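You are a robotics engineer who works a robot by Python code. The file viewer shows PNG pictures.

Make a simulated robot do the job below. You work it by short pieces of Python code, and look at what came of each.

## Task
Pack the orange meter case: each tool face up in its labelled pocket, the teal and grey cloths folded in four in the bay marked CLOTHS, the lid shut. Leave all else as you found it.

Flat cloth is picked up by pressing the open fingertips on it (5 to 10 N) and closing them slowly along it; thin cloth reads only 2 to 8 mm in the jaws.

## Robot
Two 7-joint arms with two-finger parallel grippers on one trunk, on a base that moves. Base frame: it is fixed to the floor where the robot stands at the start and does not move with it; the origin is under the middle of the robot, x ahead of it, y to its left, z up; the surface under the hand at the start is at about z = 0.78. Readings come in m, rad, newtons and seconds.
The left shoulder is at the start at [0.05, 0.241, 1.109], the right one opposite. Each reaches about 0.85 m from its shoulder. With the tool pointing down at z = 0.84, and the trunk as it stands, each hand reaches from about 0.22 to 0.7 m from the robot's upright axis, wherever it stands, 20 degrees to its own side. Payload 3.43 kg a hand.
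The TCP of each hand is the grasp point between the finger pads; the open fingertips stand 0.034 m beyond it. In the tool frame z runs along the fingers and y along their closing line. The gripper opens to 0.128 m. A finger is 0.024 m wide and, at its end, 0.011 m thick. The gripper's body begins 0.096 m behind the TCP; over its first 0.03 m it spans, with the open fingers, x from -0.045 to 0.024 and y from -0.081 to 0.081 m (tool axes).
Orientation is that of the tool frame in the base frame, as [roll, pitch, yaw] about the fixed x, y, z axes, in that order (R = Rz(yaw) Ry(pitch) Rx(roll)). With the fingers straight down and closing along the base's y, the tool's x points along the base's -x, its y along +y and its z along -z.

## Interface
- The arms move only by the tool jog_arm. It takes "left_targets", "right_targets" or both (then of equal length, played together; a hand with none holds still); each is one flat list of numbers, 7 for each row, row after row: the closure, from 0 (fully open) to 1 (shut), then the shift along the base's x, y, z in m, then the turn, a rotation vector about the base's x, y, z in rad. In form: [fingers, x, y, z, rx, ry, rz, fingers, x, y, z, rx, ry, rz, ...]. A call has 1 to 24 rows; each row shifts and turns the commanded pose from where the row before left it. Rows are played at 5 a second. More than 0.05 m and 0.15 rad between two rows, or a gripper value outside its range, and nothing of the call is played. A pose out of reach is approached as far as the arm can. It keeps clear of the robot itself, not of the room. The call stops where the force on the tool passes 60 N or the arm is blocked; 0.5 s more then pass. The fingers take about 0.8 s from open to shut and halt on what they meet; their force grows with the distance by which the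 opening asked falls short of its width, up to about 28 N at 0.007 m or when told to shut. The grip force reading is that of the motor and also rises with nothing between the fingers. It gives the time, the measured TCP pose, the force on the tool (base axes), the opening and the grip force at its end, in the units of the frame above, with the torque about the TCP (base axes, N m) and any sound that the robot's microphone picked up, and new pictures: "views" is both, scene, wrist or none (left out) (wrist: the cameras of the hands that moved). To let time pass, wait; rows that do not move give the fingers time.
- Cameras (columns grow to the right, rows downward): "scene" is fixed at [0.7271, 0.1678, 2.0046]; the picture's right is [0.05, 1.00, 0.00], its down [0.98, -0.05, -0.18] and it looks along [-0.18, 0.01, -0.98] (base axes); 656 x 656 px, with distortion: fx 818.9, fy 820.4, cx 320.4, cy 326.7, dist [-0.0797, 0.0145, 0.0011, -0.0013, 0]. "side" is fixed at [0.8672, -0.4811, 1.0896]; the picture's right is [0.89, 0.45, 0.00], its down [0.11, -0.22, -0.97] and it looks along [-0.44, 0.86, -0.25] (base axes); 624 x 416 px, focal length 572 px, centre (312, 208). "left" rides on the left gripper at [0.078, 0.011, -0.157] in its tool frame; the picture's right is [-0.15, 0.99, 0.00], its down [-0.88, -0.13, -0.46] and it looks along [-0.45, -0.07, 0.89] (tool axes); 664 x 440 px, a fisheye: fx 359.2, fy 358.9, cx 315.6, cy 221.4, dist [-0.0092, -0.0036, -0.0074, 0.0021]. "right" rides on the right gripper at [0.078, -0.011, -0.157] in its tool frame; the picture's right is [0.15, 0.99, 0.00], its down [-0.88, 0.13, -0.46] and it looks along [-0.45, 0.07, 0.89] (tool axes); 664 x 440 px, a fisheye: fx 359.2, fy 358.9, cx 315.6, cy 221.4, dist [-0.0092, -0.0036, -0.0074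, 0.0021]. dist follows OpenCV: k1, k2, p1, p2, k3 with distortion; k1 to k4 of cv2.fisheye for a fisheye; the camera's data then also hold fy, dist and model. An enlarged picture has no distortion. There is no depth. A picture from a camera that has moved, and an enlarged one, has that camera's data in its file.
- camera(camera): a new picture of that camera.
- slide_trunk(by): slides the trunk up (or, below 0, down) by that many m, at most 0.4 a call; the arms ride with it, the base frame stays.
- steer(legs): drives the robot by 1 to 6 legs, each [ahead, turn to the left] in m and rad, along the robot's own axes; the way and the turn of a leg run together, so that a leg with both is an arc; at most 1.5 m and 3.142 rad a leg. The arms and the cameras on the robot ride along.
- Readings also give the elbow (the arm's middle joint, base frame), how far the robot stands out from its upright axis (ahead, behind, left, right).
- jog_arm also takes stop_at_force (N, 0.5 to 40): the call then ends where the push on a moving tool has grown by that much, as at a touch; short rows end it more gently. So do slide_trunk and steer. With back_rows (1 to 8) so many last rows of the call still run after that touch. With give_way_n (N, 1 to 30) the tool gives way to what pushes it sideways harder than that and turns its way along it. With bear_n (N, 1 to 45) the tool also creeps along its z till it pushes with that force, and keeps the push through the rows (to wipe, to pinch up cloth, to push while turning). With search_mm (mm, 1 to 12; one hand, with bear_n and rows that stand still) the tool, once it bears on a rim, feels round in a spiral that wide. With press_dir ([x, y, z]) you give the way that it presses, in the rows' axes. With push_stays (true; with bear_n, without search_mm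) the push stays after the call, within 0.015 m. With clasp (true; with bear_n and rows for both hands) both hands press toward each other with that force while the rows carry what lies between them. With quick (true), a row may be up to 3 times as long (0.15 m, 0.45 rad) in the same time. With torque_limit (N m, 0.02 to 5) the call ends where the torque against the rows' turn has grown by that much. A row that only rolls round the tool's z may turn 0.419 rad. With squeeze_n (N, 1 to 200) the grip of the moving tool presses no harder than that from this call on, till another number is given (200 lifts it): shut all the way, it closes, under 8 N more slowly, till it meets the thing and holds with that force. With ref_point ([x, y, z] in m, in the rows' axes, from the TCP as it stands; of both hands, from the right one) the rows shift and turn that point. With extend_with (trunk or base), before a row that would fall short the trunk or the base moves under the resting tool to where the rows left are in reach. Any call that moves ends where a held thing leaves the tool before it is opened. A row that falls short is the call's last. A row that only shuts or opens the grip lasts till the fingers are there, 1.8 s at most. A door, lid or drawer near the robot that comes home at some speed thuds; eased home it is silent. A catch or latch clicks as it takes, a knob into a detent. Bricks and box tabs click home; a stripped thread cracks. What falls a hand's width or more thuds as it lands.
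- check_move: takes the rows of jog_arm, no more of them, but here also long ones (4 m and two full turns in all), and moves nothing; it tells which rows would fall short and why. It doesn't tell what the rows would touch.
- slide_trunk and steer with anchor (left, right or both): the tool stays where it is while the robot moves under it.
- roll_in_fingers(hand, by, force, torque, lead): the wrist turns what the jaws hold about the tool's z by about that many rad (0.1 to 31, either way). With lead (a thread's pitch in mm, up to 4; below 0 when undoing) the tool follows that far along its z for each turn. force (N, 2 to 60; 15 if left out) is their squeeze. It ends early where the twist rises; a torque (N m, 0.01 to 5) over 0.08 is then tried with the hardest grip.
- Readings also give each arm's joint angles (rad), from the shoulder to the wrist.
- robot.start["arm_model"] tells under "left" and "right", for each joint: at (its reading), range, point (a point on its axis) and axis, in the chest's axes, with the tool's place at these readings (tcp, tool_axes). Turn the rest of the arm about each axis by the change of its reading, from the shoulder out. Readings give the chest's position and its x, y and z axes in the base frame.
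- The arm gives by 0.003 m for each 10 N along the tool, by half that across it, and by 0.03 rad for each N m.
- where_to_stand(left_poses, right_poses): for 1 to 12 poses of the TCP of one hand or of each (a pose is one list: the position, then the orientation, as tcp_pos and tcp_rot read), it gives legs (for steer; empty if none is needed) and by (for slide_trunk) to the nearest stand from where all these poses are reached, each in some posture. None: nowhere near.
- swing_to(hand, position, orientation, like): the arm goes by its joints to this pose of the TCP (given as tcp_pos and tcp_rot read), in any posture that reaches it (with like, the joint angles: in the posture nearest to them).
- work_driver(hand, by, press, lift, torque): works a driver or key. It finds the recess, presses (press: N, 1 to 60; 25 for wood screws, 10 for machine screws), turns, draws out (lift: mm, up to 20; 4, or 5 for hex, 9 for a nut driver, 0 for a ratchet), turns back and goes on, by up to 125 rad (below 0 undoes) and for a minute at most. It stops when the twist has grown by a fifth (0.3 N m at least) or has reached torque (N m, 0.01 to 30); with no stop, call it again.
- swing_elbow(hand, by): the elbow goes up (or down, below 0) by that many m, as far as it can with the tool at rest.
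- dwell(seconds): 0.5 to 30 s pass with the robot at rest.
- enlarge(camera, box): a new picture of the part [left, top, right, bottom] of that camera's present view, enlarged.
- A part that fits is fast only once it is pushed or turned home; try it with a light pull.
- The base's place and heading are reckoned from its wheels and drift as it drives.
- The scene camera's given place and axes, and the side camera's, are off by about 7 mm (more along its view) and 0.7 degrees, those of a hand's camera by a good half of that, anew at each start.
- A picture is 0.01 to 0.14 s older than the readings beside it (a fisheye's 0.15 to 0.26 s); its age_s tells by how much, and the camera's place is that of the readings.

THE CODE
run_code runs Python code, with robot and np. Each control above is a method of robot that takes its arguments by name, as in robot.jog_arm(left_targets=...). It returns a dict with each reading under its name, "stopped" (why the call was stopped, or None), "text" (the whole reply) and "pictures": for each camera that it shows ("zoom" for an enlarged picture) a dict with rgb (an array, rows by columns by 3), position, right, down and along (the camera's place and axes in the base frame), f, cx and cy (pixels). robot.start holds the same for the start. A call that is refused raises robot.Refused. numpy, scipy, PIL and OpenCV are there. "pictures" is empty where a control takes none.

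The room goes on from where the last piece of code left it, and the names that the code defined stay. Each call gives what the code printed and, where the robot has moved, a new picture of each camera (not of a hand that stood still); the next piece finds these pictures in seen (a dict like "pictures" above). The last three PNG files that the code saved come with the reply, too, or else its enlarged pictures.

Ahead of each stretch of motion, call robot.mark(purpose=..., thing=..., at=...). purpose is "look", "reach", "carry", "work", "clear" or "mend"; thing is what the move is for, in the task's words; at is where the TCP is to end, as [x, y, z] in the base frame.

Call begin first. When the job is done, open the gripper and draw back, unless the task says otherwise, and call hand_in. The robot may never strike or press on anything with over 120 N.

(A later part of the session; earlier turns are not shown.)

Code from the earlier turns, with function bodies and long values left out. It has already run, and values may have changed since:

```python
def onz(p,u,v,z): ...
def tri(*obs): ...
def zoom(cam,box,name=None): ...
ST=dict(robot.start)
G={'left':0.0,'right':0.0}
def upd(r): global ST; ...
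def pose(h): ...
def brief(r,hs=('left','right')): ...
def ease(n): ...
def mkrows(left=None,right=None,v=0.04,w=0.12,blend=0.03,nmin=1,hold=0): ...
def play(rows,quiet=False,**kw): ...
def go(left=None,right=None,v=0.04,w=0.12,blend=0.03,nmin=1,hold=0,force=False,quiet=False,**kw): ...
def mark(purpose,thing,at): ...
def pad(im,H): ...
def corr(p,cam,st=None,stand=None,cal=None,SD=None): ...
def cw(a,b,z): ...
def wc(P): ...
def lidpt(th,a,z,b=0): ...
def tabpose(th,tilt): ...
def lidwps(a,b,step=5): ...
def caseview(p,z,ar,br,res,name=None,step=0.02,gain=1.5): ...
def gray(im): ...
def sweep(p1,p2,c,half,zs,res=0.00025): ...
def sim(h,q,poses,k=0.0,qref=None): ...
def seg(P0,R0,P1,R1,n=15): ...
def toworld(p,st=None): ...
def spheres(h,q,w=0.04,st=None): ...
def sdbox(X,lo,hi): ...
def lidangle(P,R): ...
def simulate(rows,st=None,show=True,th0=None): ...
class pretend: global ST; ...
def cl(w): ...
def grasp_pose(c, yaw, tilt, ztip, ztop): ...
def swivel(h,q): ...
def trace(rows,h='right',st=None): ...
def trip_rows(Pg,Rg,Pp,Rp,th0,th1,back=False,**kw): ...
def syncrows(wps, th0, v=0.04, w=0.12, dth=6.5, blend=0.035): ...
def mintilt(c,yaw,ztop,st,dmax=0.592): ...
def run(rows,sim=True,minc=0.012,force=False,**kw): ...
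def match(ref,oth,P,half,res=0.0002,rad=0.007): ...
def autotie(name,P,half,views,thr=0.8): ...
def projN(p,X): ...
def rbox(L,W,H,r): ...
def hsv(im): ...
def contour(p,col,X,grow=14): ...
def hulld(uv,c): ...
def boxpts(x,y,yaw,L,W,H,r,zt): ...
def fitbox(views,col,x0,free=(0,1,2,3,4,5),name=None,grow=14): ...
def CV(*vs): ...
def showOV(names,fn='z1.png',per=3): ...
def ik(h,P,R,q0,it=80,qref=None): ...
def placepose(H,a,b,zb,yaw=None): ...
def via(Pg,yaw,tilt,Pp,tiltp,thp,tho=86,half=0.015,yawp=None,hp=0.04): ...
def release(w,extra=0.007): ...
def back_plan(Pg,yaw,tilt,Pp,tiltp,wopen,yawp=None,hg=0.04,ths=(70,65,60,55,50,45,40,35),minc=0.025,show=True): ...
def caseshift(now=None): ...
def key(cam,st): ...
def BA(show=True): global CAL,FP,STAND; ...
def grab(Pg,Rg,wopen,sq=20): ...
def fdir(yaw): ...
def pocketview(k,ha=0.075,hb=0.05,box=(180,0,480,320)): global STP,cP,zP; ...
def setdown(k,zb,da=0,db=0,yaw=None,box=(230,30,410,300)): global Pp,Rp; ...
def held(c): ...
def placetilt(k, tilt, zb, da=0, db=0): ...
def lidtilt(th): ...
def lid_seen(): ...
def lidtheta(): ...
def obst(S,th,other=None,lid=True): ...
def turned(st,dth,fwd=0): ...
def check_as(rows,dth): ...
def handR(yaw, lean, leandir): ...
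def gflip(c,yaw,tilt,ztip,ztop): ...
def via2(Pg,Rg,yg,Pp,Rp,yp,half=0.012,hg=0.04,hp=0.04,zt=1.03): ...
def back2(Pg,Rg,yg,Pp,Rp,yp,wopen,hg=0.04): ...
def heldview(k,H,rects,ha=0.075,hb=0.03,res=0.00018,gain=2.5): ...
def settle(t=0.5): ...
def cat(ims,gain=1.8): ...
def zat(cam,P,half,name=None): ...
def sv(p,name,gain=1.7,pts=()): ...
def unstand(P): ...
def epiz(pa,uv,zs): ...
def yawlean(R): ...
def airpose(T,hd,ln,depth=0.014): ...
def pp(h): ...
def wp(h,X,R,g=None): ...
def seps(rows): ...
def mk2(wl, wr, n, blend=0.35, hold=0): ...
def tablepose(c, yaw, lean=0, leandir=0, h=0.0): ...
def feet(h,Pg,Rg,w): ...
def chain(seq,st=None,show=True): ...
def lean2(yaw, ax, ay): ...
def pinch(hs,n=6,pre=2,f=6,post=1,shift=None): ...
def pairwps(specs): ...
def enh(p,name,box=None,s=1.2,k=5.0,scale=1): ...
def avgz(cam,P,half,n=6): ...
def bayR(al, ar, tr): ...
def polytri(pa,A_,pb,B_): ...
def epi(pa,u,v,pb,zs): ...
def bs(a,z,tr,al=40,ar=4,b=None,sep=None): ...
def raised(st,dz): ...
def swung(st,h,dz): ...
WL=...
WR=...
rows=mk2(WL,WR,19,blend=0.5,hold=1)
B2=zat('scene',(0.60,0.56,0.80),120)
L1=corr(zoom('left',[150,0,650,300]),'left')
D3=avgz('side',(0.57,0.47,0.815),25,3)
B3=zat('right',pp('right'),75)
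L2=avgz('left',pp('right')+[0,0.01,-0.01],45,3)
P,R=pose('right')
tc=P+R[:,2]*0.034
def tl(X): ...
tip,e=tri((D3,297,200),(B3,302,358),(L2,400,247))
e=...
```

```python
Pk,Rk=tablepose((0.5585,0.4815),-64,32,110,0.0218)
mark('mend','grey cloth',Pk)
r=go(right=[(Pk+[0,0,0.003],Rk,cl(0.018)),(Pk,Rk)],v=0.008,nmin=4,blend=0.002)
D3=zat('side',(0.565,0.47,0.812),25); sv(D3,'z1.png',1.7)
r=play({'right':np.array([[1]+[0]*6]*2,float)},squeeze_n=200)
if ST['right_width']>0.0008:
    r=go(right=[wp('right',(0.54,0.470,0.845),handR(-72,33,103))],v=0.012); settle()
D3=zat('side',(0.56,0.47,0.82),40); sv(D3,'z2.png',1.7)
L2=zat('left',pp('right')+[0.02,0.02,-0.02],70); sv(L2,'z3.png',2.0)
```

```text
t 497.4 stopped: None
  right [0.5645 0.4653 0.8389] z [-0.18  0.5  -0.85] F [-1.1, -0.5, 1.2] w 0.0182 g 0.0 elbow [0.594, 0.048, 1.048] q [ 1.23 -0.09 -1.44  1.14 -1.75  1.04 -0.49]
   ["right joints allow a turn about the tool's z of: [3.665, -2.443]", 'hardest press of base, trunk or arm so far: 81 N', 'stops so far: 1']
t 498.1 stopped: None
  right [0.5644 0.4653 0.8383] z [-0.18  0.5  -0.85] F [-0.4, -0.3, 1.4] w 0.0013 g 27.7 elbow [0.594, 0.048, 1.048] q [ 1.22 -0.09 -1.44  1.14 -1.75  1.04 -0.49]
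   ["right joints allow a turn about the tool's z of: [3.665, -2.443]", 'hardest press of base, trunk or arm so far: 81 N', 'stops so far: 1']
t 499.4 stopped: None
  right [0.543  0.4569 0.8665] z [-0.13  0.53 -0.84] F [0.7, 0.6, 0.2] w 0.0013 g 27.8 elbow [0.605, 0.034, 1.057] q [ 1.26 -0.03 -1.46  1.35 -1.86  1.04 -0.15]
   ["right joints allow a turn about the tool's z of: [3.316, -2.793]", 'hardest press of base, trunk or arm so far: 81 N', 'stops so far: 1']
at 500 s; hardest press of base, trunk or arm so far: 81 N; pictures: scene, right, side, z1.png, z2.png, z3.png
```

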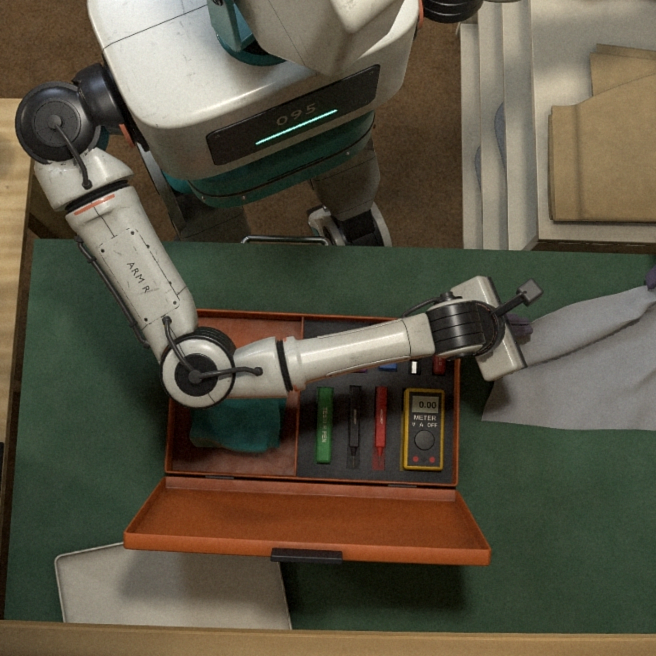

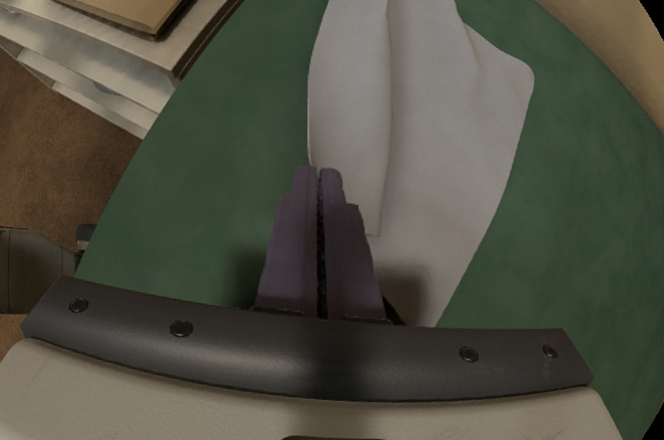

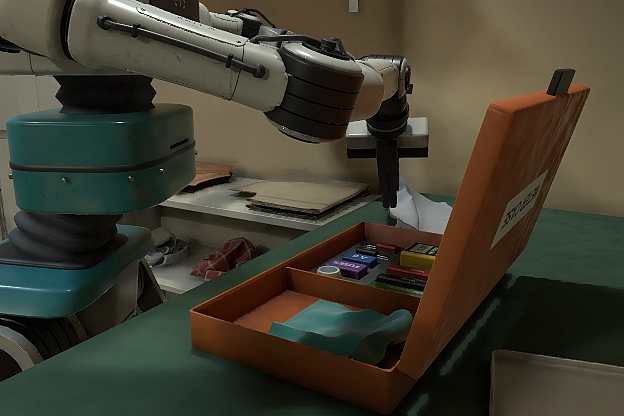

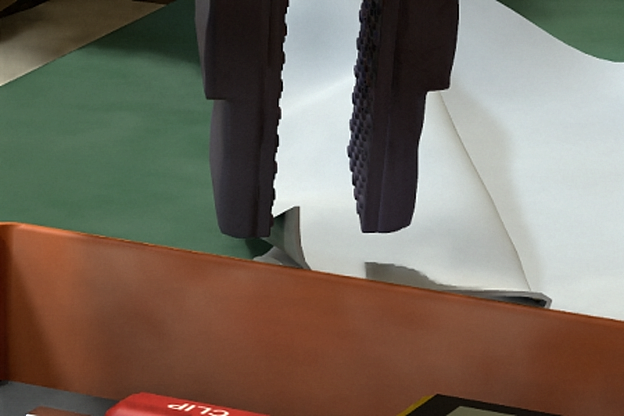

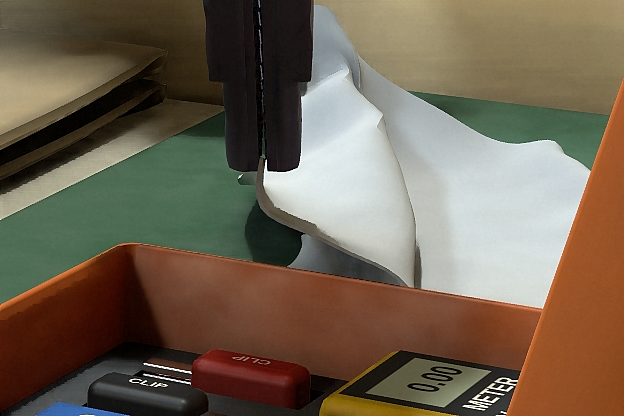

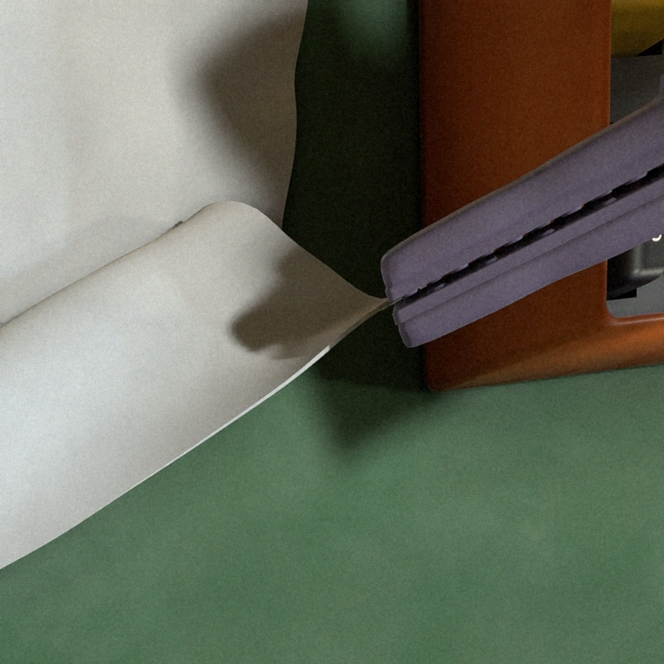

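```python
K4=onz(L1,378,227,0.784); K3=onz(L1,76,241,0.784); print(K4,K3,np.linalg.norm(K4-K3),onz(B2,177,462,0.784), [onz(L1,u,v,0.784).round(3) for u,v in((150,233),(240,224),(310,227))])
print(pp('left'),pp('right'))
WL=[wp('left',(0.46,0.69,0.85),handR(176,20,-30)),wp('left',(0.445,0.69,0.835),handR(176,18,-30))]
WR=[wp('right',(0.49,0.452,0.875),handR(-72,33,108)),wp('right',(0.44,0.445,0.845),handR(-72,33,115))]
rows=mk2(WL,WR,9,hold=1); print(seps(rows))
mark('work','grey cloth',WR[-1][0])
r=run(rows,minc=0.02); settle()
B2=zat('scene',(0.56,0.56,0.80),130); sv(B2,'z1.png',1.5)
L1=corr(zoom('left',[150,0,650,300]),'left'); sv(L1,'z3.png',2.1)
```

```text
[0.667  0.4142 0.784 ] [0.6936 0.6925 0.784 ] 0.2795159671067309 [0.6678 0.4166 0.784 ] [array([0.691, 0.63 , 0.784]), array([0.687, 0.548, 0.784]), array([0.676, 0.483, 0.784])]
[0.4696 0.6908 0.8179] [0.5396 0.4707 0.8447]
[0.233 0.235 0.237 0.239 0.241 0.242 0.243 0.245 0.245 0.245]
rows 10 ikerr 0.0 margin {'left': np.float64(0.59), 'right': np.float64(0.36)} {'Lwall': (0.038, 'wrist', 0, 105)} elbowR [0.6   0.036 1.045] elbowL [0.095 0.647 1.151]
t 502.5 stopped: None
  left [0.438  0.6914 0.8599] z [ 0.27 -0.16 -0.95] F [3.0, -6.2, 4.2] w 0.002 g 27.7 elbow [0.093, 0.646, 1.15] q [ 1.72  1.48 -1.94  1.64 -1.33  1.13 -0.38]
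  right [0.446  0.4332 0.8673] z [-0.23  0.5  -0.83] F [-0.2, 5.2, 3.7] w 0.0013 g 27.8 elbow [0.601, 0.032, 1.044] q [ 1.22 -0.03 -1.49  1.59 -1.91  1.08  0.09]
   ["left joints allow a turn about the tool's z of: [2.618, -3.316]", "right joints allow a turn about the tool's z of: [3.316, -3.142]", 'hardest press of base, trunk or arm so far: 81 N', 'stops so far: 1']
at 503 s; hardest press of base, trunk or arm so far: 81 N; pictures: scene, right, left, side, z1.png, z3.png
```

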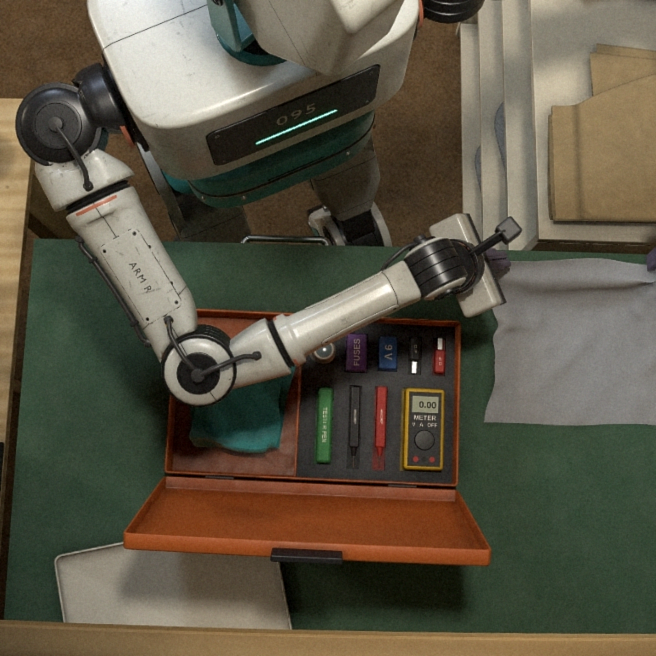

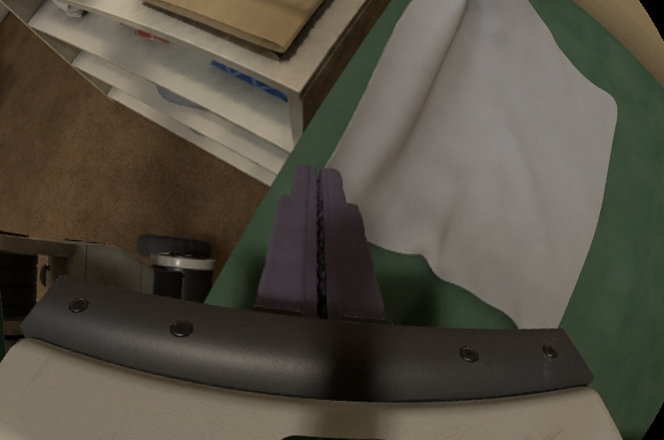

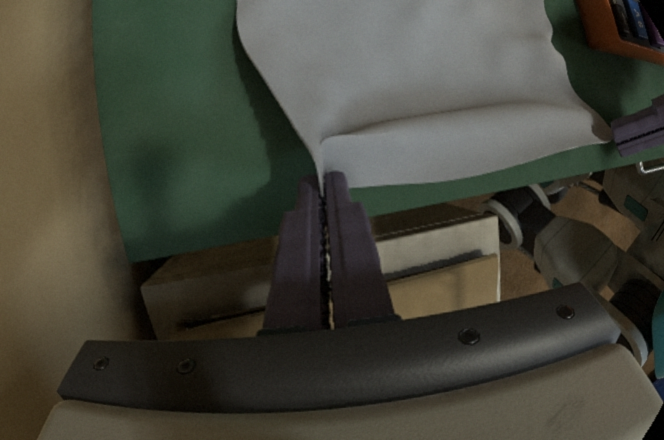

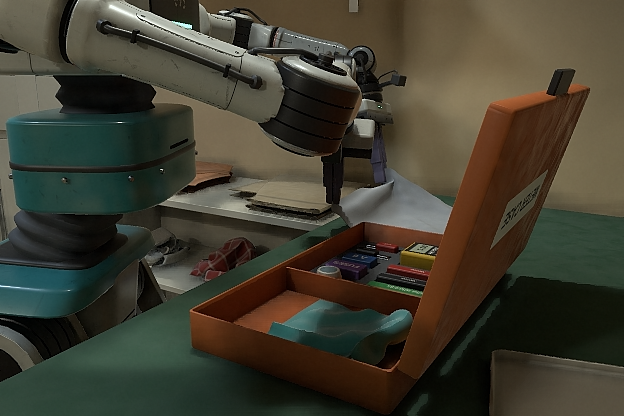

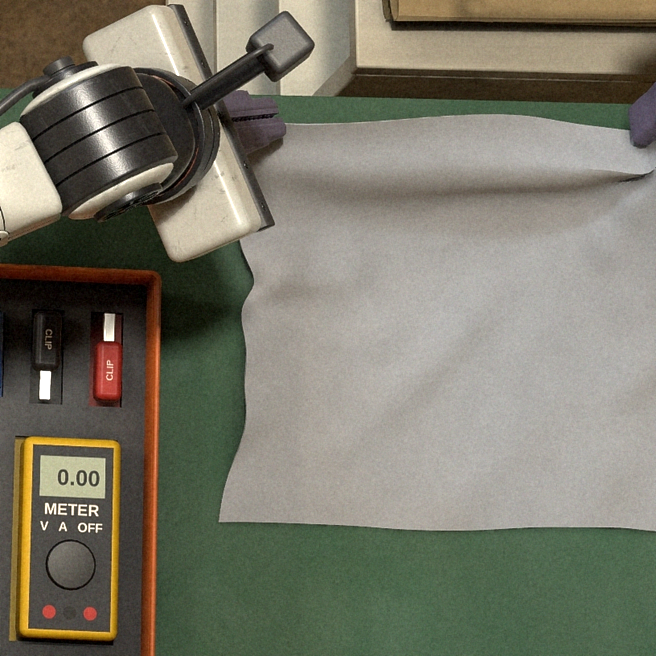

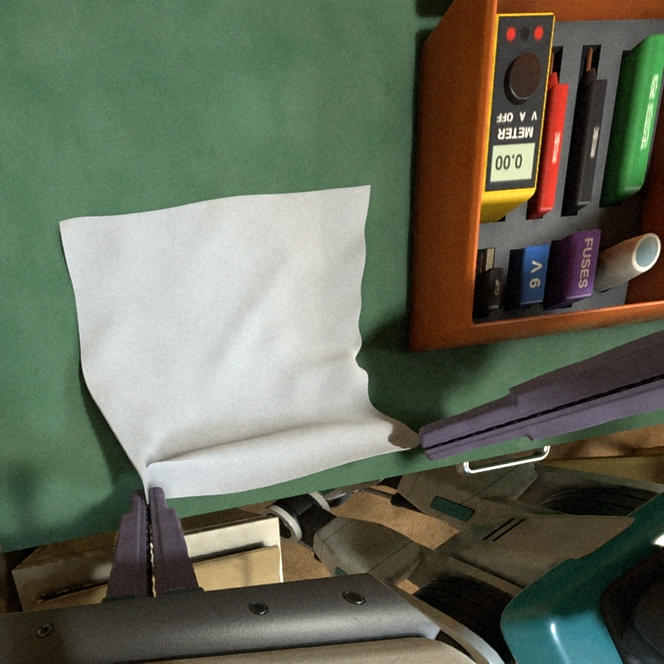

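```python
Rl7=handR(176,14,-30); Rr7=handR(-72,30,112)
WL=[wp('left',(0.425,0.681,0.803),Rl7)]; WR=[wp('right',(0.41,0.44,0.803),Rr7)]
mark('work','grey cloth',WR[-1][0])
r=run(mk2(WL,WR,5),minc=0.02)
g=cl(0.022); 
Rl8=handR(90,20,-90); Rr8=handR(-90,22,90)
WL=[wp('left',(0.42,0.683,0.84),Rl7),wp('left',(0.47,0.675,0.87),handR(140,12,-60),cl(0.035)),wp('left',(0.53,0.665,0.86),Rl8,cl(0.04))]
WR=[wp('right',(0.408,0.432,0.84),Rr7),wp('right',(0.47,0.44,0.875),handR(-80,26,100),cl(0.035)),wp('right',(0.53,0.45,0.86),Rr8,cl(0.04))]
mark('clear','grey cloth',WR[-1][0])
play({'left':np.array([[g]+[0]*6]*2,float),'right':np.array([[g]+[0]*6]*2,float)},quiet=True)
r=run(mkrows(left=WL,right=WR),minc=0.015); settle()
B2=avgz('scene',(0.55,0.56,0.785),130,2); sv(B2,'z1.png',1.5)
B3=corr(zoom('right',[40,0,640,300]),'right'); sv(B3,'z2.png',1.9)
L1=corr(zoom('left',[40,0,640,300]),'left'); sv(L1,'z3.png',2.1)
```

```text
rows 5 ikerr 0.0 margin {'left': np.float64(0.58), 'right': np.float64(0.3)} {'Lwall': (0.048, 'body', 0, 105)} elbowR [0.585 0.049 1.03 ] elbowL [0.092 0.646 1.147]
t 504.4 stopped: None
  left [0.4196 0.6839 0.8284] z [ 0.2  -0.12 -0.97] F [2.3, -7.3, 3.4] w 0.002 g 27.6 elbow [0.093, 0.646, 1.147] q [ 1.67  1.48 -1.97  1.69 -1.42  1.09 -0.31]
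  right [0.4155 0.4288 0.8259] z [-0.19  0.47 -0.86] F [0.4, 5.4, 3.1] w 0.0013 g 28.3 elbow [0.587, 0.046, 1.029] q [ 1.17 -0.09 -1.59  1.6  -2.03  1.07  0.2 ]
   ["left joints allow a turn about the tool's z of: [2.618, -3.316]", "right joints allow a turn about the tool's z of: [3.142, -3.316]", 'hardest press of base, trunk or arm so far: 81 N', 'stops so far: 1']
rows 15 ikerr 0.0 margin {'left': np.float64(0.47), 'right': np.float64(0.27)} {'Lwall': (0.022, 'wrist', 14, 105)} elbowR [0.597 0.063 1.084] elbowL [0.258 0.639 1.152]
t 510.1 stopped: None
  left [0.531  0.6782 0.8853] z [ 0.02 -0.35 -0.93] F [1.6, -2.8, 2.5] w 0.039 g 0.0 elbow [0.255, 0.64, 1.149] q [ 1.59  0.95 -1.77  0.99 -1.11  1.53 -1.94]
  right [0.5299 0.4366 0.8836] z [-0.01  0.35 -0.94] F [-3.1, -1.9, 1.7] w 0.0403 g 0.1 elbow [0.598, 0.06, 1.085] q [ 1.35 -0.12 -1.47  1.37 -1.9   1.3   0.3 ]
   ["left joints allow a turn about the tool's z of: [1.047, -5.061]", "right joints allow a turn about the tool's z of: [2.793, -3.316]", 'hardest press of base, trunk or arm so far: 81 N', 'stops so far: 1']
at 511 s; hardest press of base, trunk or arm so far: 81 N; pictures: scene, right, left, side, z1.png, z2.png, z3.png
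```

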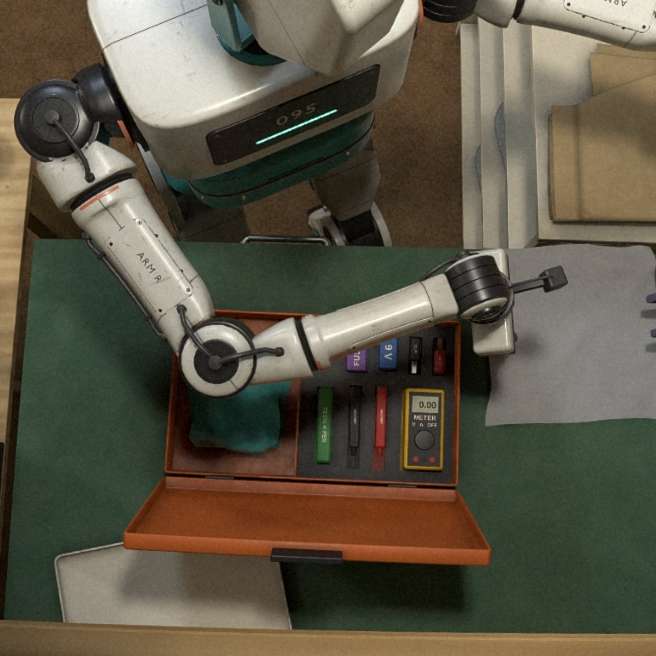

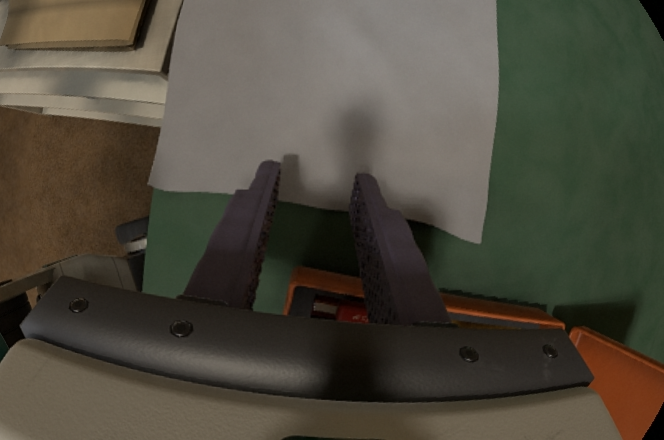

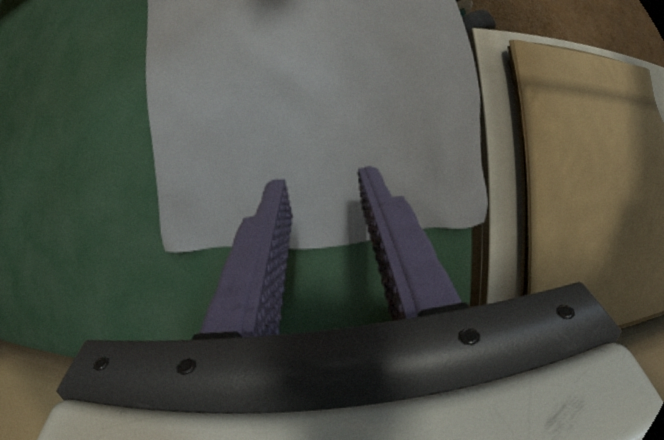

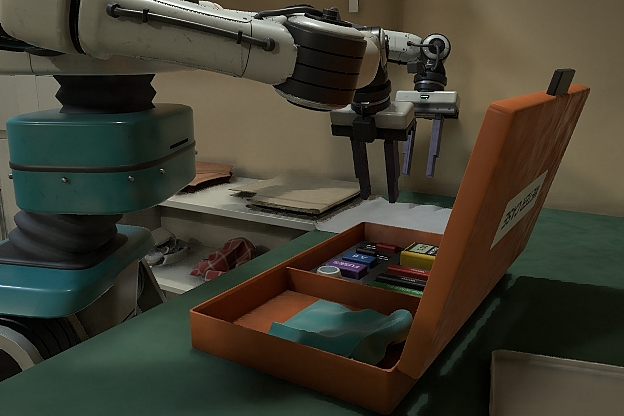

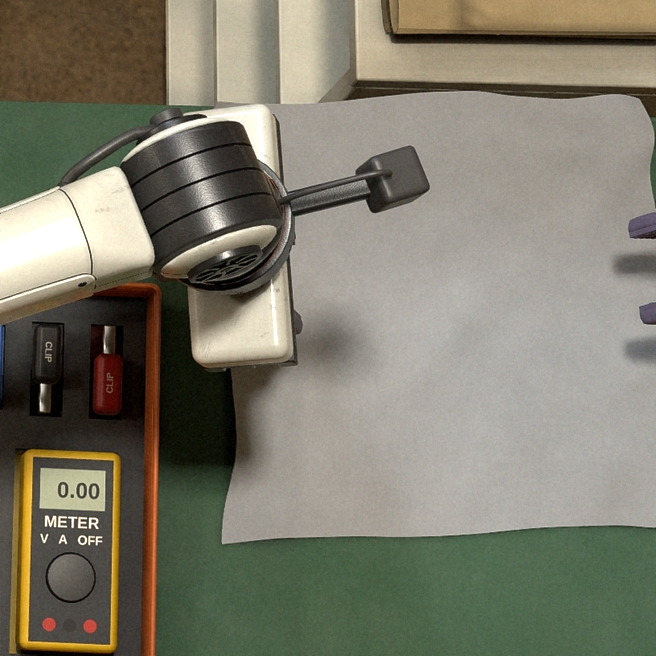

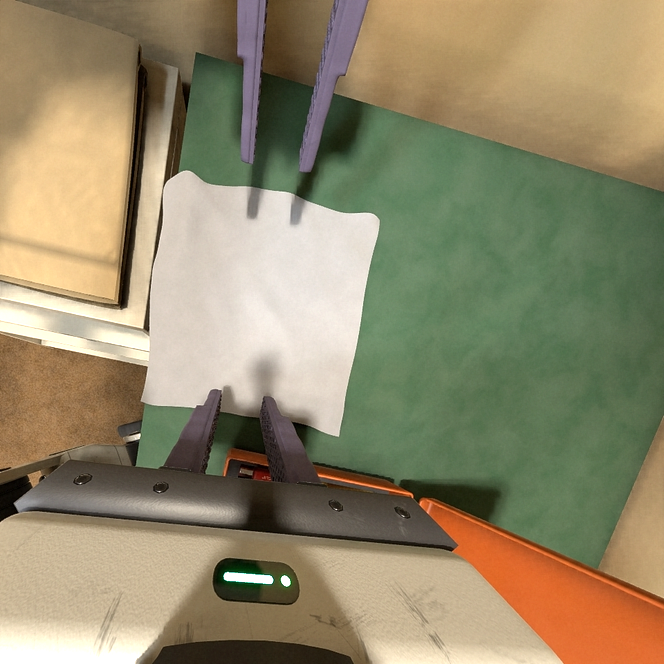

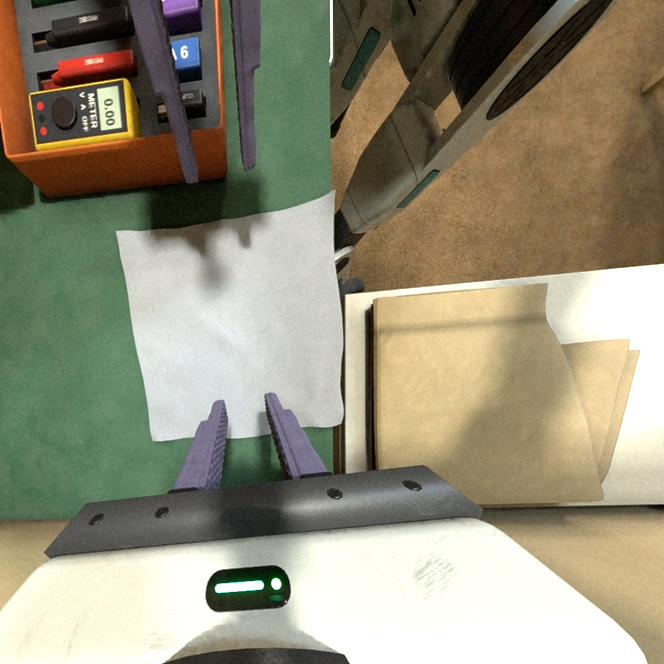

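```python
z=0.785
cs={'far right':[(B2,223,544),(B3,340,436),(L1,116,231)],'near right':[(B3,141,401),(L1,335,190)],'far left':[(B3,379,216),(L1,151,440)],'near left':[(B3,186,171),(L1,342,425)]}
for k,o in cs.items(): print(k,[onz(p,u,v,z)[:2].round(4).tolist() for p,u,v in o],tri(*o))
print('far hem',[onz(B2,u,v,z)[:2].round(3).tolist() for u,v in((223,544),(330,537),(440,537),(540,527),(650,527))])
print('near hem',[onz(B2,u,v,z)[:2].round(3).tolist() for u,v in((215,103),(330,102),(450,91),(560,98),(625,94))])
Rn=corr(robot.camera(camera='right')['pictures']['right'],'right'); Ln=corr(robot.camera(camera='left')['pictures']['left'],'left')
print('right edge',[onz(Rn,u,v,z)[:2].round(3).tolist() for u,v in((149,184),(200,191),(285,202),(320,209),(350,214),(430,227),(481,243))])
print('left edge',[onz(Ln,u,v,z)[:2].round(3).tolist() for u,v in((164,251),(220,247),(295,249),(330,247),(360,242),(430,229),(480,226))])
```

```text
far right [[0.6765, 0.4216], [0.6749, 0.4217], [0.6742, 0.4198]] (array([0.6751, 0.4212, 0.7853]), [0.0014, 0.0007, 0.0015])
near right [[0.3982, 0.435], [0.3973, 0.4241]] (array([0.4038, 0.4359, 0.7984]), [0.0004, 0.0004])
far left [[0.6716, 0.703], [0.6758, 0.6978]] (array([0.6692, 0.6966, 0.7928]), [0.0018, 0.0018])
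near left [[0.4303, 0.7119], [0.4083, 0.7066]] (array([0.4249, 0.7025, 0.7995]), [0.0098, 0.0098])
far hem [[0.676, 0.422], [0.675, 0.487], [0.678, 0.553], [0.674, 0.614], [0.677, 0.681]]
near hem [[0.402, 0.437], [0.404, 0.509], [0.4, 0.586], [0.407, 0.654], [0.406, 0.696]]
right edge [[0.399, 0.436], [0.443, 0.435], [0.509, 0.434], [0.536, 0.432], [0.559, 0.431], [0.624, 0.43], [0.673, 0.422]]
left edge [[0.675, 0.698], [0.622, 0.7], [0.562, 0.708], [0.535, 0.709], [0.511, 0.708], [0.456, 0.704], [0.413, 0.707]]
at 511 s; hardest press of base, trunk or arm so far: 81 N; pictures: none, as the robot has not moved
```

```python
XC=0.5465
Pr,Rr=tablepose((XC,0.455),-90,22,90,0.0); Pl,Rl=tablepose((XC,0.684),90,17,-90,0.0)
st0=chain([([(Pl,Rl,cl(0.038))],[(Pr,Rr,cl(0.038))])]); st0['left_width']=st0['right_width']=0.003
S=0.227
def spec(c,ang,lL,lR): return (c,ang,S,lean2(ang,*lL),lean2(ang-180,*lR))
specs=[spec((XC,0.57,0.86),90,(0,-15),(0,24)),spec((0.55,0.57,0.945),100,(3,-10),(0,28)),spec((0.56,0.58,0.945),140,(8,0),(0,42)),spec((0.562,0.59,0.935),180,(8,10),(6,52)),
       spec((0.562,0.565,0.912),180,(8,14),(5,50)),spec((0.562,0.52,0.885),180,(8,20),(3,45)),spec((0.562,0.467,0.843),180,(8,26),(0,38)),spec((0.562,0.43,0.802),180,(8,30),(0,33))]
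st=st0
for s in specs:
    st=chain([pairwps([s])],st); print('    ',np.round(st['left_joint angles'],2),np.round(st['right_joint angles'],2))
```

```text
rows 2 ikerr 0.0 margin {'left': np.float64(0.52), 'right': np.float64(0.26)} {'Lwall': (0.015, 'wrist', 0, 105)} elbowR [0.588 0.061 1.053] elbowL [0.293 0.624 1.119]
rows 2 ikerr 0.0 margin {'left': np.float64(0.49), 'right': np.float64(0.28)} {'Lwall': (0.02, 'wrist', 0, 105)} elbowR [0.6   0.058 1.083] elbowL [0.275 0.633 1.154]
     [ 1.61  0.88 -1.8   0.92 -1.18  1.52 -1.95] [ 1.34 -0.11 -1.47  1.34 -1.92  1.24  0.25]
rows 3 ikerr 0.0 margin {'left': np.float64(0.42), 'right': np.float64(0.31)} {'Lwall': (0.033, 'wrist', 0, 105)} elbowR [0.613 0.046 1.122] elbowL [0.23  0.644 1.19 ]
     [ 1.82  1.02 -1.81  1.19 -1.26  1.59 -1.62] [ 1.47 -0.06 -1.36  1.37 -1.82  1.29  0.04]
rows 8 ikerr 0.0 margin {'left': np.float64(0.43), 'right': np.float64(0.35)} {'Lwall': (0.054, 'wrist', 0, 105)} elbowR [0.615 0.038 1.103] elbowL [0.137 0.651 1.18 ]
     [ 1.95  1.32 -1.84  1.76 -1.47  1.51 -0.65] [ 1.4  -0.04 -1.34  1.14 -1.78  0.98 -0.93]
rows 8 ikerr 0.0 margin {'left': np.float64(0.37), 'right': np.float64(0.12)} {} elbowR [0.572 0.1   1.098] elbowL [0.131 0.651 1.179]
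     [ 1.97  1.34 -1.86  2.15 -1.66  1.54  0.41] [ 1.38 -0.28 -1.38  0.7  -1.69  0.69 -1.89]
rows 1 ikerr 0.0 margin {'left': np.float64(0.26), 'right': np.float64(0.22)} {} elbowR [0.588 0.077 1.088] elbowL [0.152 0.652 1.181]
     [ 1.92  1.27 -1.9   2.25 -1.77  1.53  0.59] [ 1.36 -0.18 -1.43  0.84 -1.72  0.7  -1.81]
rows 2 ikerr 0.0 margin {'left': np.float64(0.15), 'right': np.float64(0.28)} {} elbowR [0.608 0.044 1.083] elbowL [0.211 0.648 1.186]
     [ 1.84  1.08 -1.95  2.36 -1.91  1.57  0.91] [ 1.35 -0.06 -1.47  1.01 -1.74  0.76 -1.74]
rows 2 ikerr 0.0 margin {'left': np.float64(0.13), 'right': np.float64(0.4)} {'Rarm': (0.049, 'cam', 1, 105)} elbowR [0.62  0.015 1.074] elbowL [0.304 0.619 1.171]
     [ 1.7   0.77 -2.01  2.38 -2.03  1.65  1.27] [ 1.32  0.04 -1.51  1.11 -1.72  0.85 -1.74]
rows 2 ikerr 0.0 margin {'left': np.float64(0.16), 'right': np.float64(0.47)} {'Rlid': (0.059, 'body', 1, 105), 'Rarm': (0.039, 'cam', 1, 105)} elbowR [ 0.624 -0.002  1.064] elbowL [0.37  0.574 1.149]
     [ 1.6   0.51 -2.1   2.3  -2.08  1.68  1.49] [ 1.29  0.1  -1.56  1.16 -1.74  0.87 -1.72]
at 511 s; hardest press of base, trunk or arm so far: 81 N; pictures: none, as the robot has not moved
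```

```python
mark('reach','grey cloth',Pr)
r=run(mkrows(left=[(Pl+[0,-0.008,0.04],Rl,cl(0.038)),(Pl+[0,0.001,0.005],Rl)],right=[(Pr+[0,-0.003,0.04],Rr,cl(0.038)),(Pr+[0,-0.001,0.005],Rr)],v=0.025,blend=0.012),minc=0.015)
mark('work','grey cloth',Pr)
r=pinch(['left','right'],n=6,pre=2,f=6.5)
B3=corr(zoom('right',[90,0,590,260]),'right'); sv(B3,'z1.png',1.9)
L1=corr(zoom('left',[90,0,590,260]),'left'); sv(L1,'z2.png',2.1)
```

```text
rows 3 ikerr 0.0 margin {'left': np.float64(0.51), 'right': np.float64(0.27)} {'Lwall': (0.014, 'wrist', 2, 105)} elbowR [0.589 0.06  1.056] elbowL [0.292 0.624 1.122]
Traceback (most recent call last):
  File "code237", line 2, in <module>
    r=run(mkrows(left=[(Pl+[0,-0.008,0.04],Rl,cl(0.038)),(Pl+[0,0.001,0.005],Rl)],right=[(Pr+[0,-0.003,0.04],Rr,cl(0.038)),(Pr+[0,-0.001,0.005],Rr)],v=0.025,blend=0.012),minc=0.015)
  File "code29", line 19, in run
    if bad and not force: raise RuntimeError(('too near',bad))
                          ^^^^^^^^^^^^^^^^^^^^^^^^^^^^^^^^^^^^
RuntimeError: ('too near', {'Lwall': (0.014, 'wrist', 2, 105)})
at 511 s; hardest press of base, trunk or arm so far: 81 N; pictures: none, as the robot has not moved
```

```python
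Pl,Rl=tablepose((XC,0.6825),90,15.5,-90,0.0)
mark('reach','grey cloth',Pr)
r=run(mkrows(left=[(Pl+[0,-0.006,0.04],Rl,cl(0.038)),(Pl+[0,0.001,0.005],Rl)],right=[(Pr+[0,-0.003,0.04],Rr,cl(0.038)),(Pr+[0,-0.001,0.005],Rr)],v=0.025,blend=0.012),minc=0.015)
mark('work','grey cloth',Pr)
r=pinch(['left','right'],n=6,pre=2,f=6.5)
B3=corr(zoom('right',[90,0,590,260]),'right'); sv(B3,'z1.png',1.9)
L1=corr(zoom('left',[90,0,590,260]),'left'); sv(L1,'z2.png',2.1)
```

```text
rows 3 ikerr 0.0 margin {'left': np.float64(0.52), 'right': np.float64(0.27)} {'Lwall': (0.022, 'wrist', 2, 105)} elbowR [0.589 0.06  1.056] elbowL [0.287 0.627 1.125]
t 511.7 stopped: None
  left [0.5466 0.6915 0.8218] z [-0.   -0.27 -0.96] F [3.7, -2.1, 1.9] w 0.039 g 0.0 elbow [0.285, 0.628, 1.124] q [ 1.47  0.84 -1.79  0.85 -1.17  1.42 -2.01]
  right [0.5463 0.4431 0.8221] z [ 0.01  0.38 -0.93] F [-0.2, -0.8, 3.1] w 0.0372 g 0.1 elbow [0.591, 0.057, 1.056] q [ 1.25 -0.12 -1.55  1.28 -1.98  1.17  0.24]
   ["left joints allow a turn about the tool's z of: [0.873, -5.061]", "right joints allow a turn about the tool's z of: [2.967, -3.316]", 'hardest press of base, trunk or arm so far: 81 N', 'stops so far: 1']
t 515.3 stopped: None
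  left [0.5456 0.6889 0.8176] z [ 0.   -0.26 -0.96] F [1.9, -0.6, 7.7] w 0.0 g 22.0 elbow [0.283, 0.629, 1.122] q [ 1.46  0.85 -1.79  0.87 -1.18  1.4  -2.  ]
  right [0.546  0.4454 0.8174] z [ 0.    0.38 -0.93] F [-1.7, -1.0, 6.2] w 0.0 g 17.3 elbow [0.589, 0.06, 1.053] q [ 1.25 -0.13 -1.55  1.26 -1.98  1.16  0.22]
   ["left joints allow a turn about the tool's z of: [0.873, -5.061]", "right joints allow a turn about the tool's z of: [2.967, -3.316]", 'hardest press of base, trunk or arm so far: 81 N', 'stops so far: 1']
at 515 s; hardest press of base, trunk or arm so far: 81 N; pictures: scene, right, left, side, z1.png, z2.png
```

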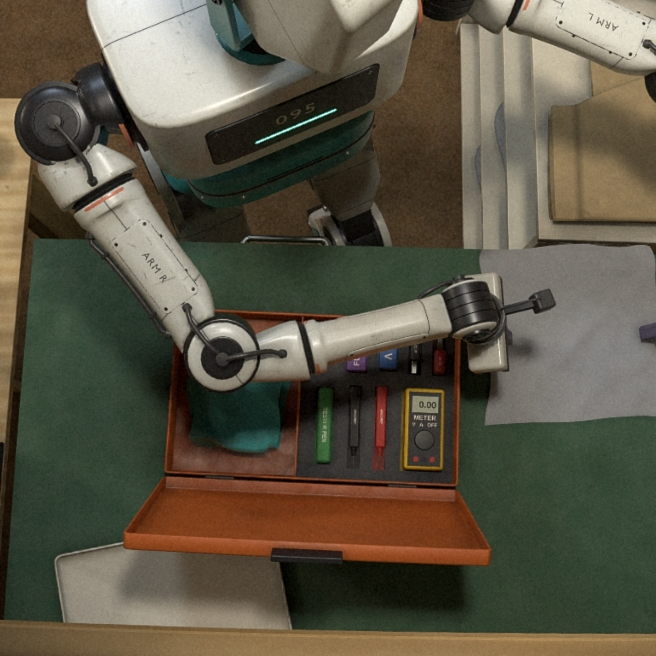

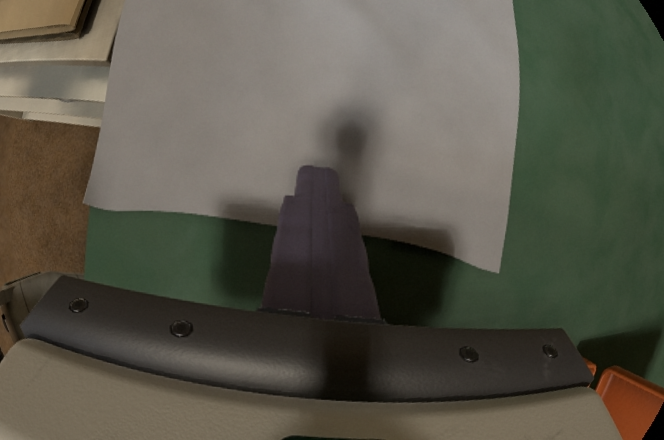

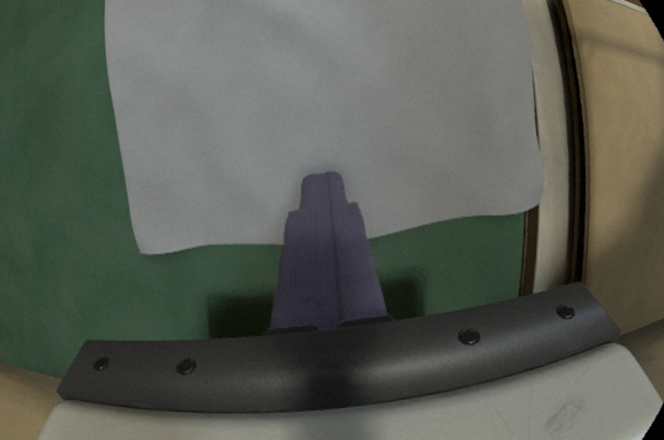

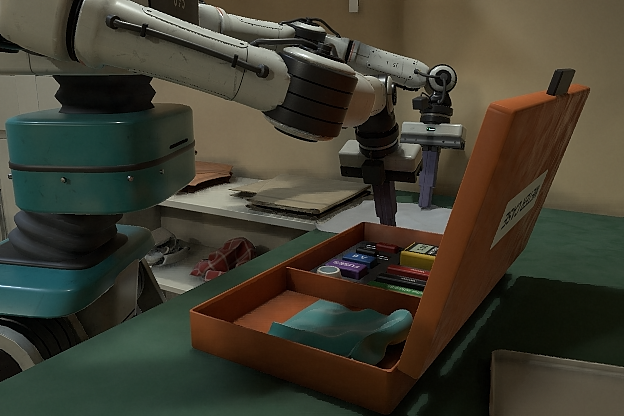

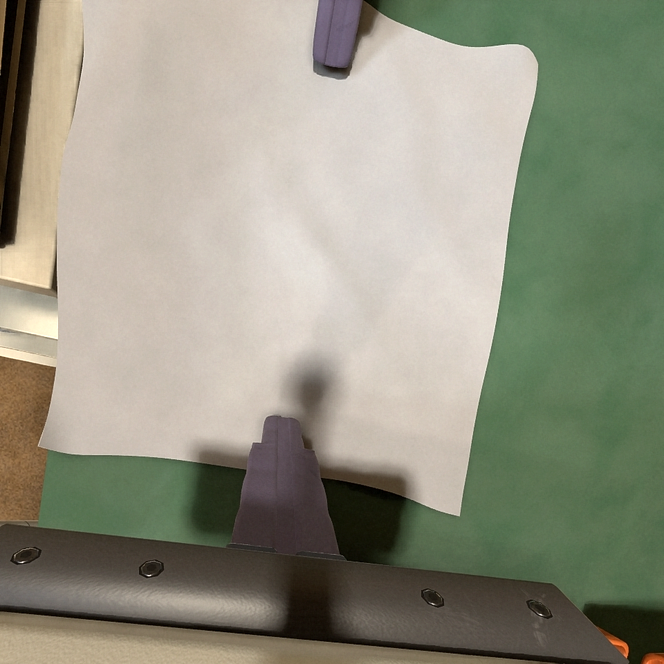

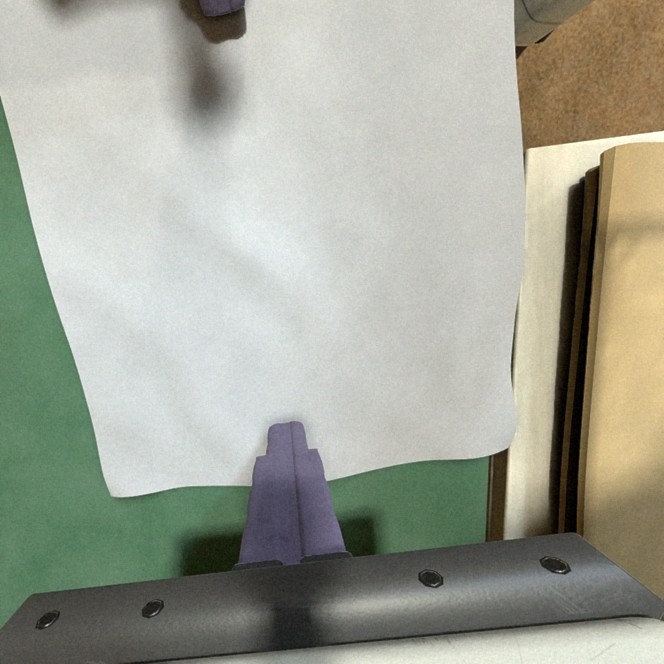

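```python
Pl,Rl=tablepose((XC,0.6835),90,17,-90,0.0); Pr,Rr=tablepose((XC,0.454),-90,23,90,0.0)
mark('mend','grey cloth',Pr)
r=run(mk2([(Pl+[0,0,0.011],Rl,cl(0.01)),(Pl+[0,0.001,0.012],Rl,cl(0.056)),(Pl+[0,0.001,0.005],Rl)],[(Pr+[0,0,0.011],Rr,cl(0.01)),(Pr+[0,-0.001,0.012],Rr,cl(0.056)),(Pr+[0,-0.001,0.005],Rr)],7,hold=1),minc=0.012)
r=pinch(['left','right'],n=10,pre=3,f=9.5)
B3=corr(zoom('right',[90,0,590,260]),'right'); sv(B3,'z1.png',1.9)
L1=corr(zoom('left',[90,0,590,260]),'left'); sv(L1,'z2.png',2.1)
```

```text
rows 8 ikerr 0.0 margin {'left': np.float64(0.55), 'right': np.float64(0.27)} {'Lwall': (0.015, 'wrist', 4, 105)} elbowR [0.591 0.055 1.054] elbowL [0.291 0.624 1.12 ]
t 517.0 stopped: None
  left [0.547  0.6937 0.8197] z [ 0.   -0.29 -0.96] F [0.9, -1.7, 2.2] w 0.0558 g 0.0 elbow [0.29, 0.625, 1.119] q [ 1.45  0.82 -1.77  0.79 -1.15  1.44 -2.04]
  right [0.5468 0.4413 0.819 ] z [ 0.    0.39 -0.92] F [-1.5, 0.2, 3.4] w 0.056 g 0.2 elbow [0.593, 0.053, 1.053] q [ 1.25 -0.1  -1.55  1.3  -1.99  1.15  0.24]
   ["left joints allow a turn about the tool's z of: [0.873, -5.236]", "right joints allow a turn about the tool's z of: [2.967, -3.316]", 'hardest press of base, trunk or arm so far: 81 N', 'stops so far: 1']
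t 526.9 stopped: None
  left [0.548  0.691  0.8176] z [ 0.   -0.29 -0.96] F [2.1, -1.9, 9.5] w 0.005 g 3.5 elbow [0.2909, 0.625, 1.118] q [ 1.44  0.82 -1.76  0.79 -1.15  1.44 -2.05]
  right [0.5483 0.4444 0.8173] z [ 0.01  0.39 -0.92] F [-0.4, -1.8, 10.8] w 0.0025 g 27.8 elbow [0.591, 0.056, 1.052] q [ 1.24 -0.12 -1.55  1.28 -1.99  1.14  0.23]
   ["left joints allow a turn about the tool's z of: [0.873, -5.236]", "right joints allow a turn about the tool's z of: [2.967, -3.316]", 'hardest press of base, trunk or arm so far: 81 N', 'stops so far: 1']
at 527 s; hardest press of base, trunk or arm so far: 81 N; pictures: scene, left, side, z1.png, z2.png
```

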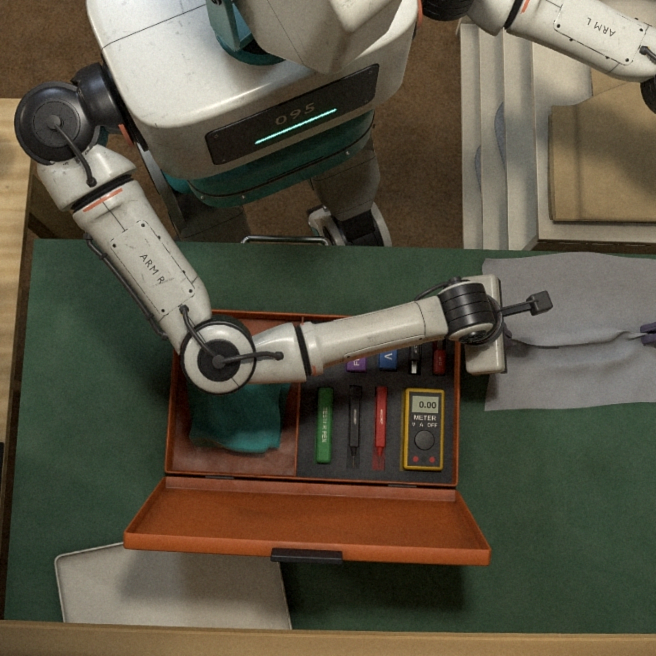

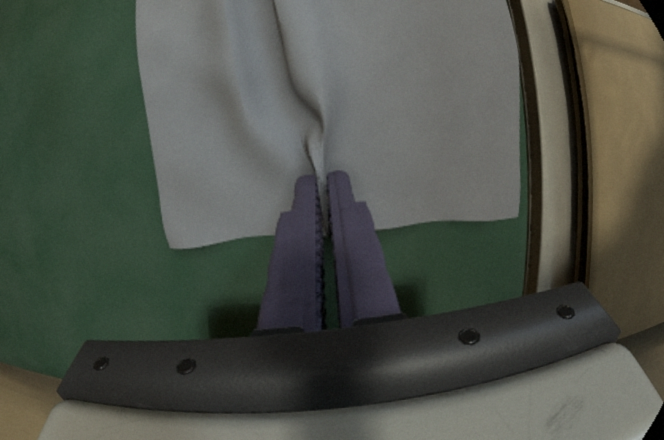

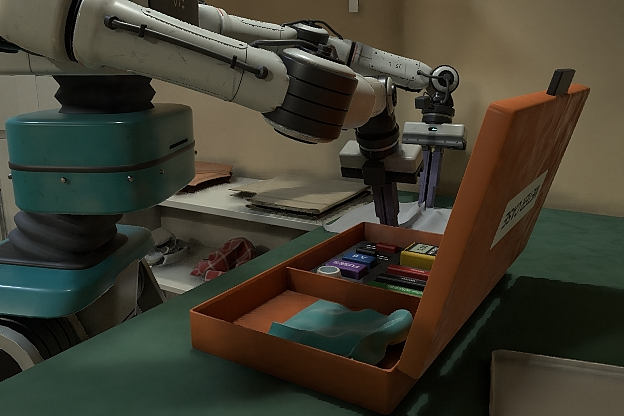

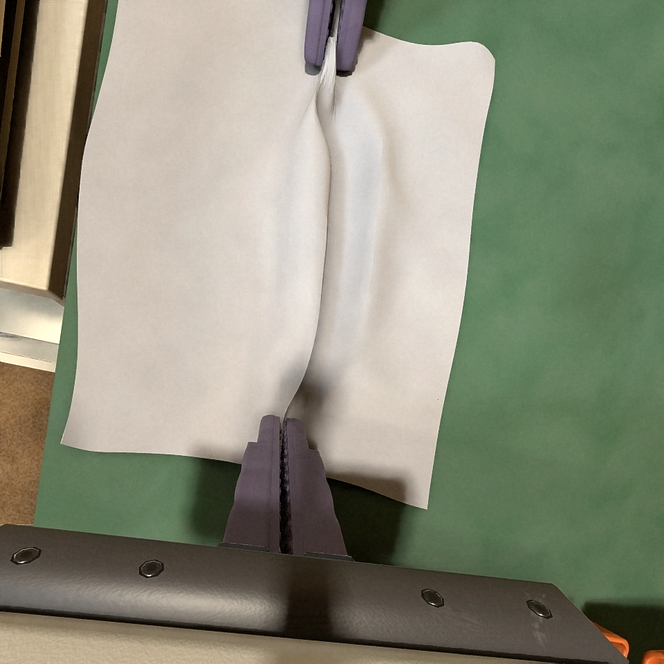

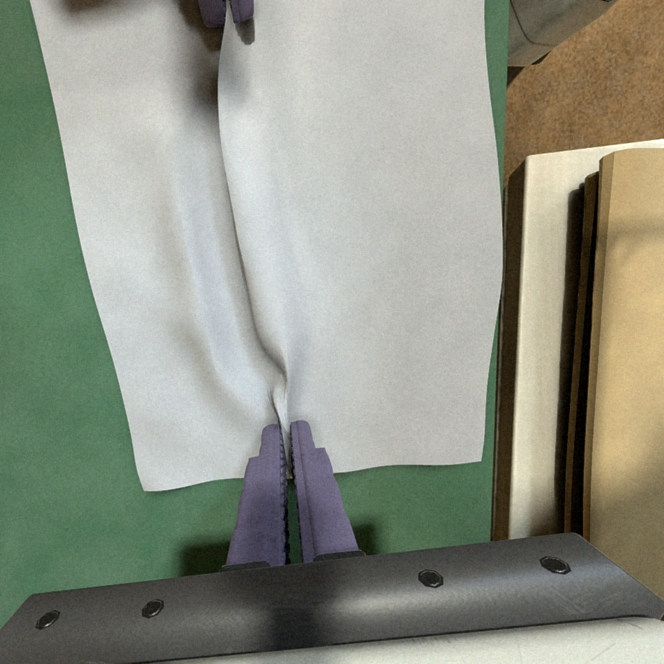

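```python
import inspect
print(len(specs))
for s in specs: print(np.round(s[0],3), s[1], s[2])
print(pp('left'),pp('right'),np.linalg.norm(pp('left')-pp('right')))
print(G)
```

```text
8
[0.546 0.57  0.86 ] 90 0.227
[0.55  0.57  0.945] 100 0.227
[0.56  0.58  0.945] 140 0.227
[0.562 0.59  0.935] 180 0.227
[0.562 0.565 0.912] 180 0.227
[0.562 0.52  0.885] 180 0.227
[0.562 0.467 0.843] 180 0.227
[0.562 0.43  0.802] 180 0.227
[0.5481 0.6834 0.7927] [0.5484 0.4546 0.7934] 0.2287713343095905
{'left': 1.0, 'right': 1.0}
at 527 s; hardest press of base, trunk or arm so far: 81 N; pictures: none, as the robot has not moved
```

```python
r=upd(robot.dwell(seconds=0.5)); brief(r)
```

```text
t 527.4 stopped: None
  left [0.548  0.691  0.8176] z [ 0.   -0.29 -0.96] F [2.0, -2.0, 10.6] w 0.0053 g 3.5 elbow [0.291, 0.625, 1.117] q [ 1.44  0.82 -1.76  0.79 -1.15  1.44 -2.05]
  right [0.5483 0.4443 0.8173] z [ 0.01  0.39 -0.92] F [0.0, -1.6, 10.6] w 0.0025 g 28.3 elbow [0.591, 0.056, 1.052] q [ 1.24 -0.12 -1.55  1.28 -1.99  1.14  0.23]
   ['hardest press of base, trunk or arm so far: 81 N', 'stops so far: 1']
at 527 s; hardest press of base, trunk or arm so far: 81 N; pictures: scene, side
```

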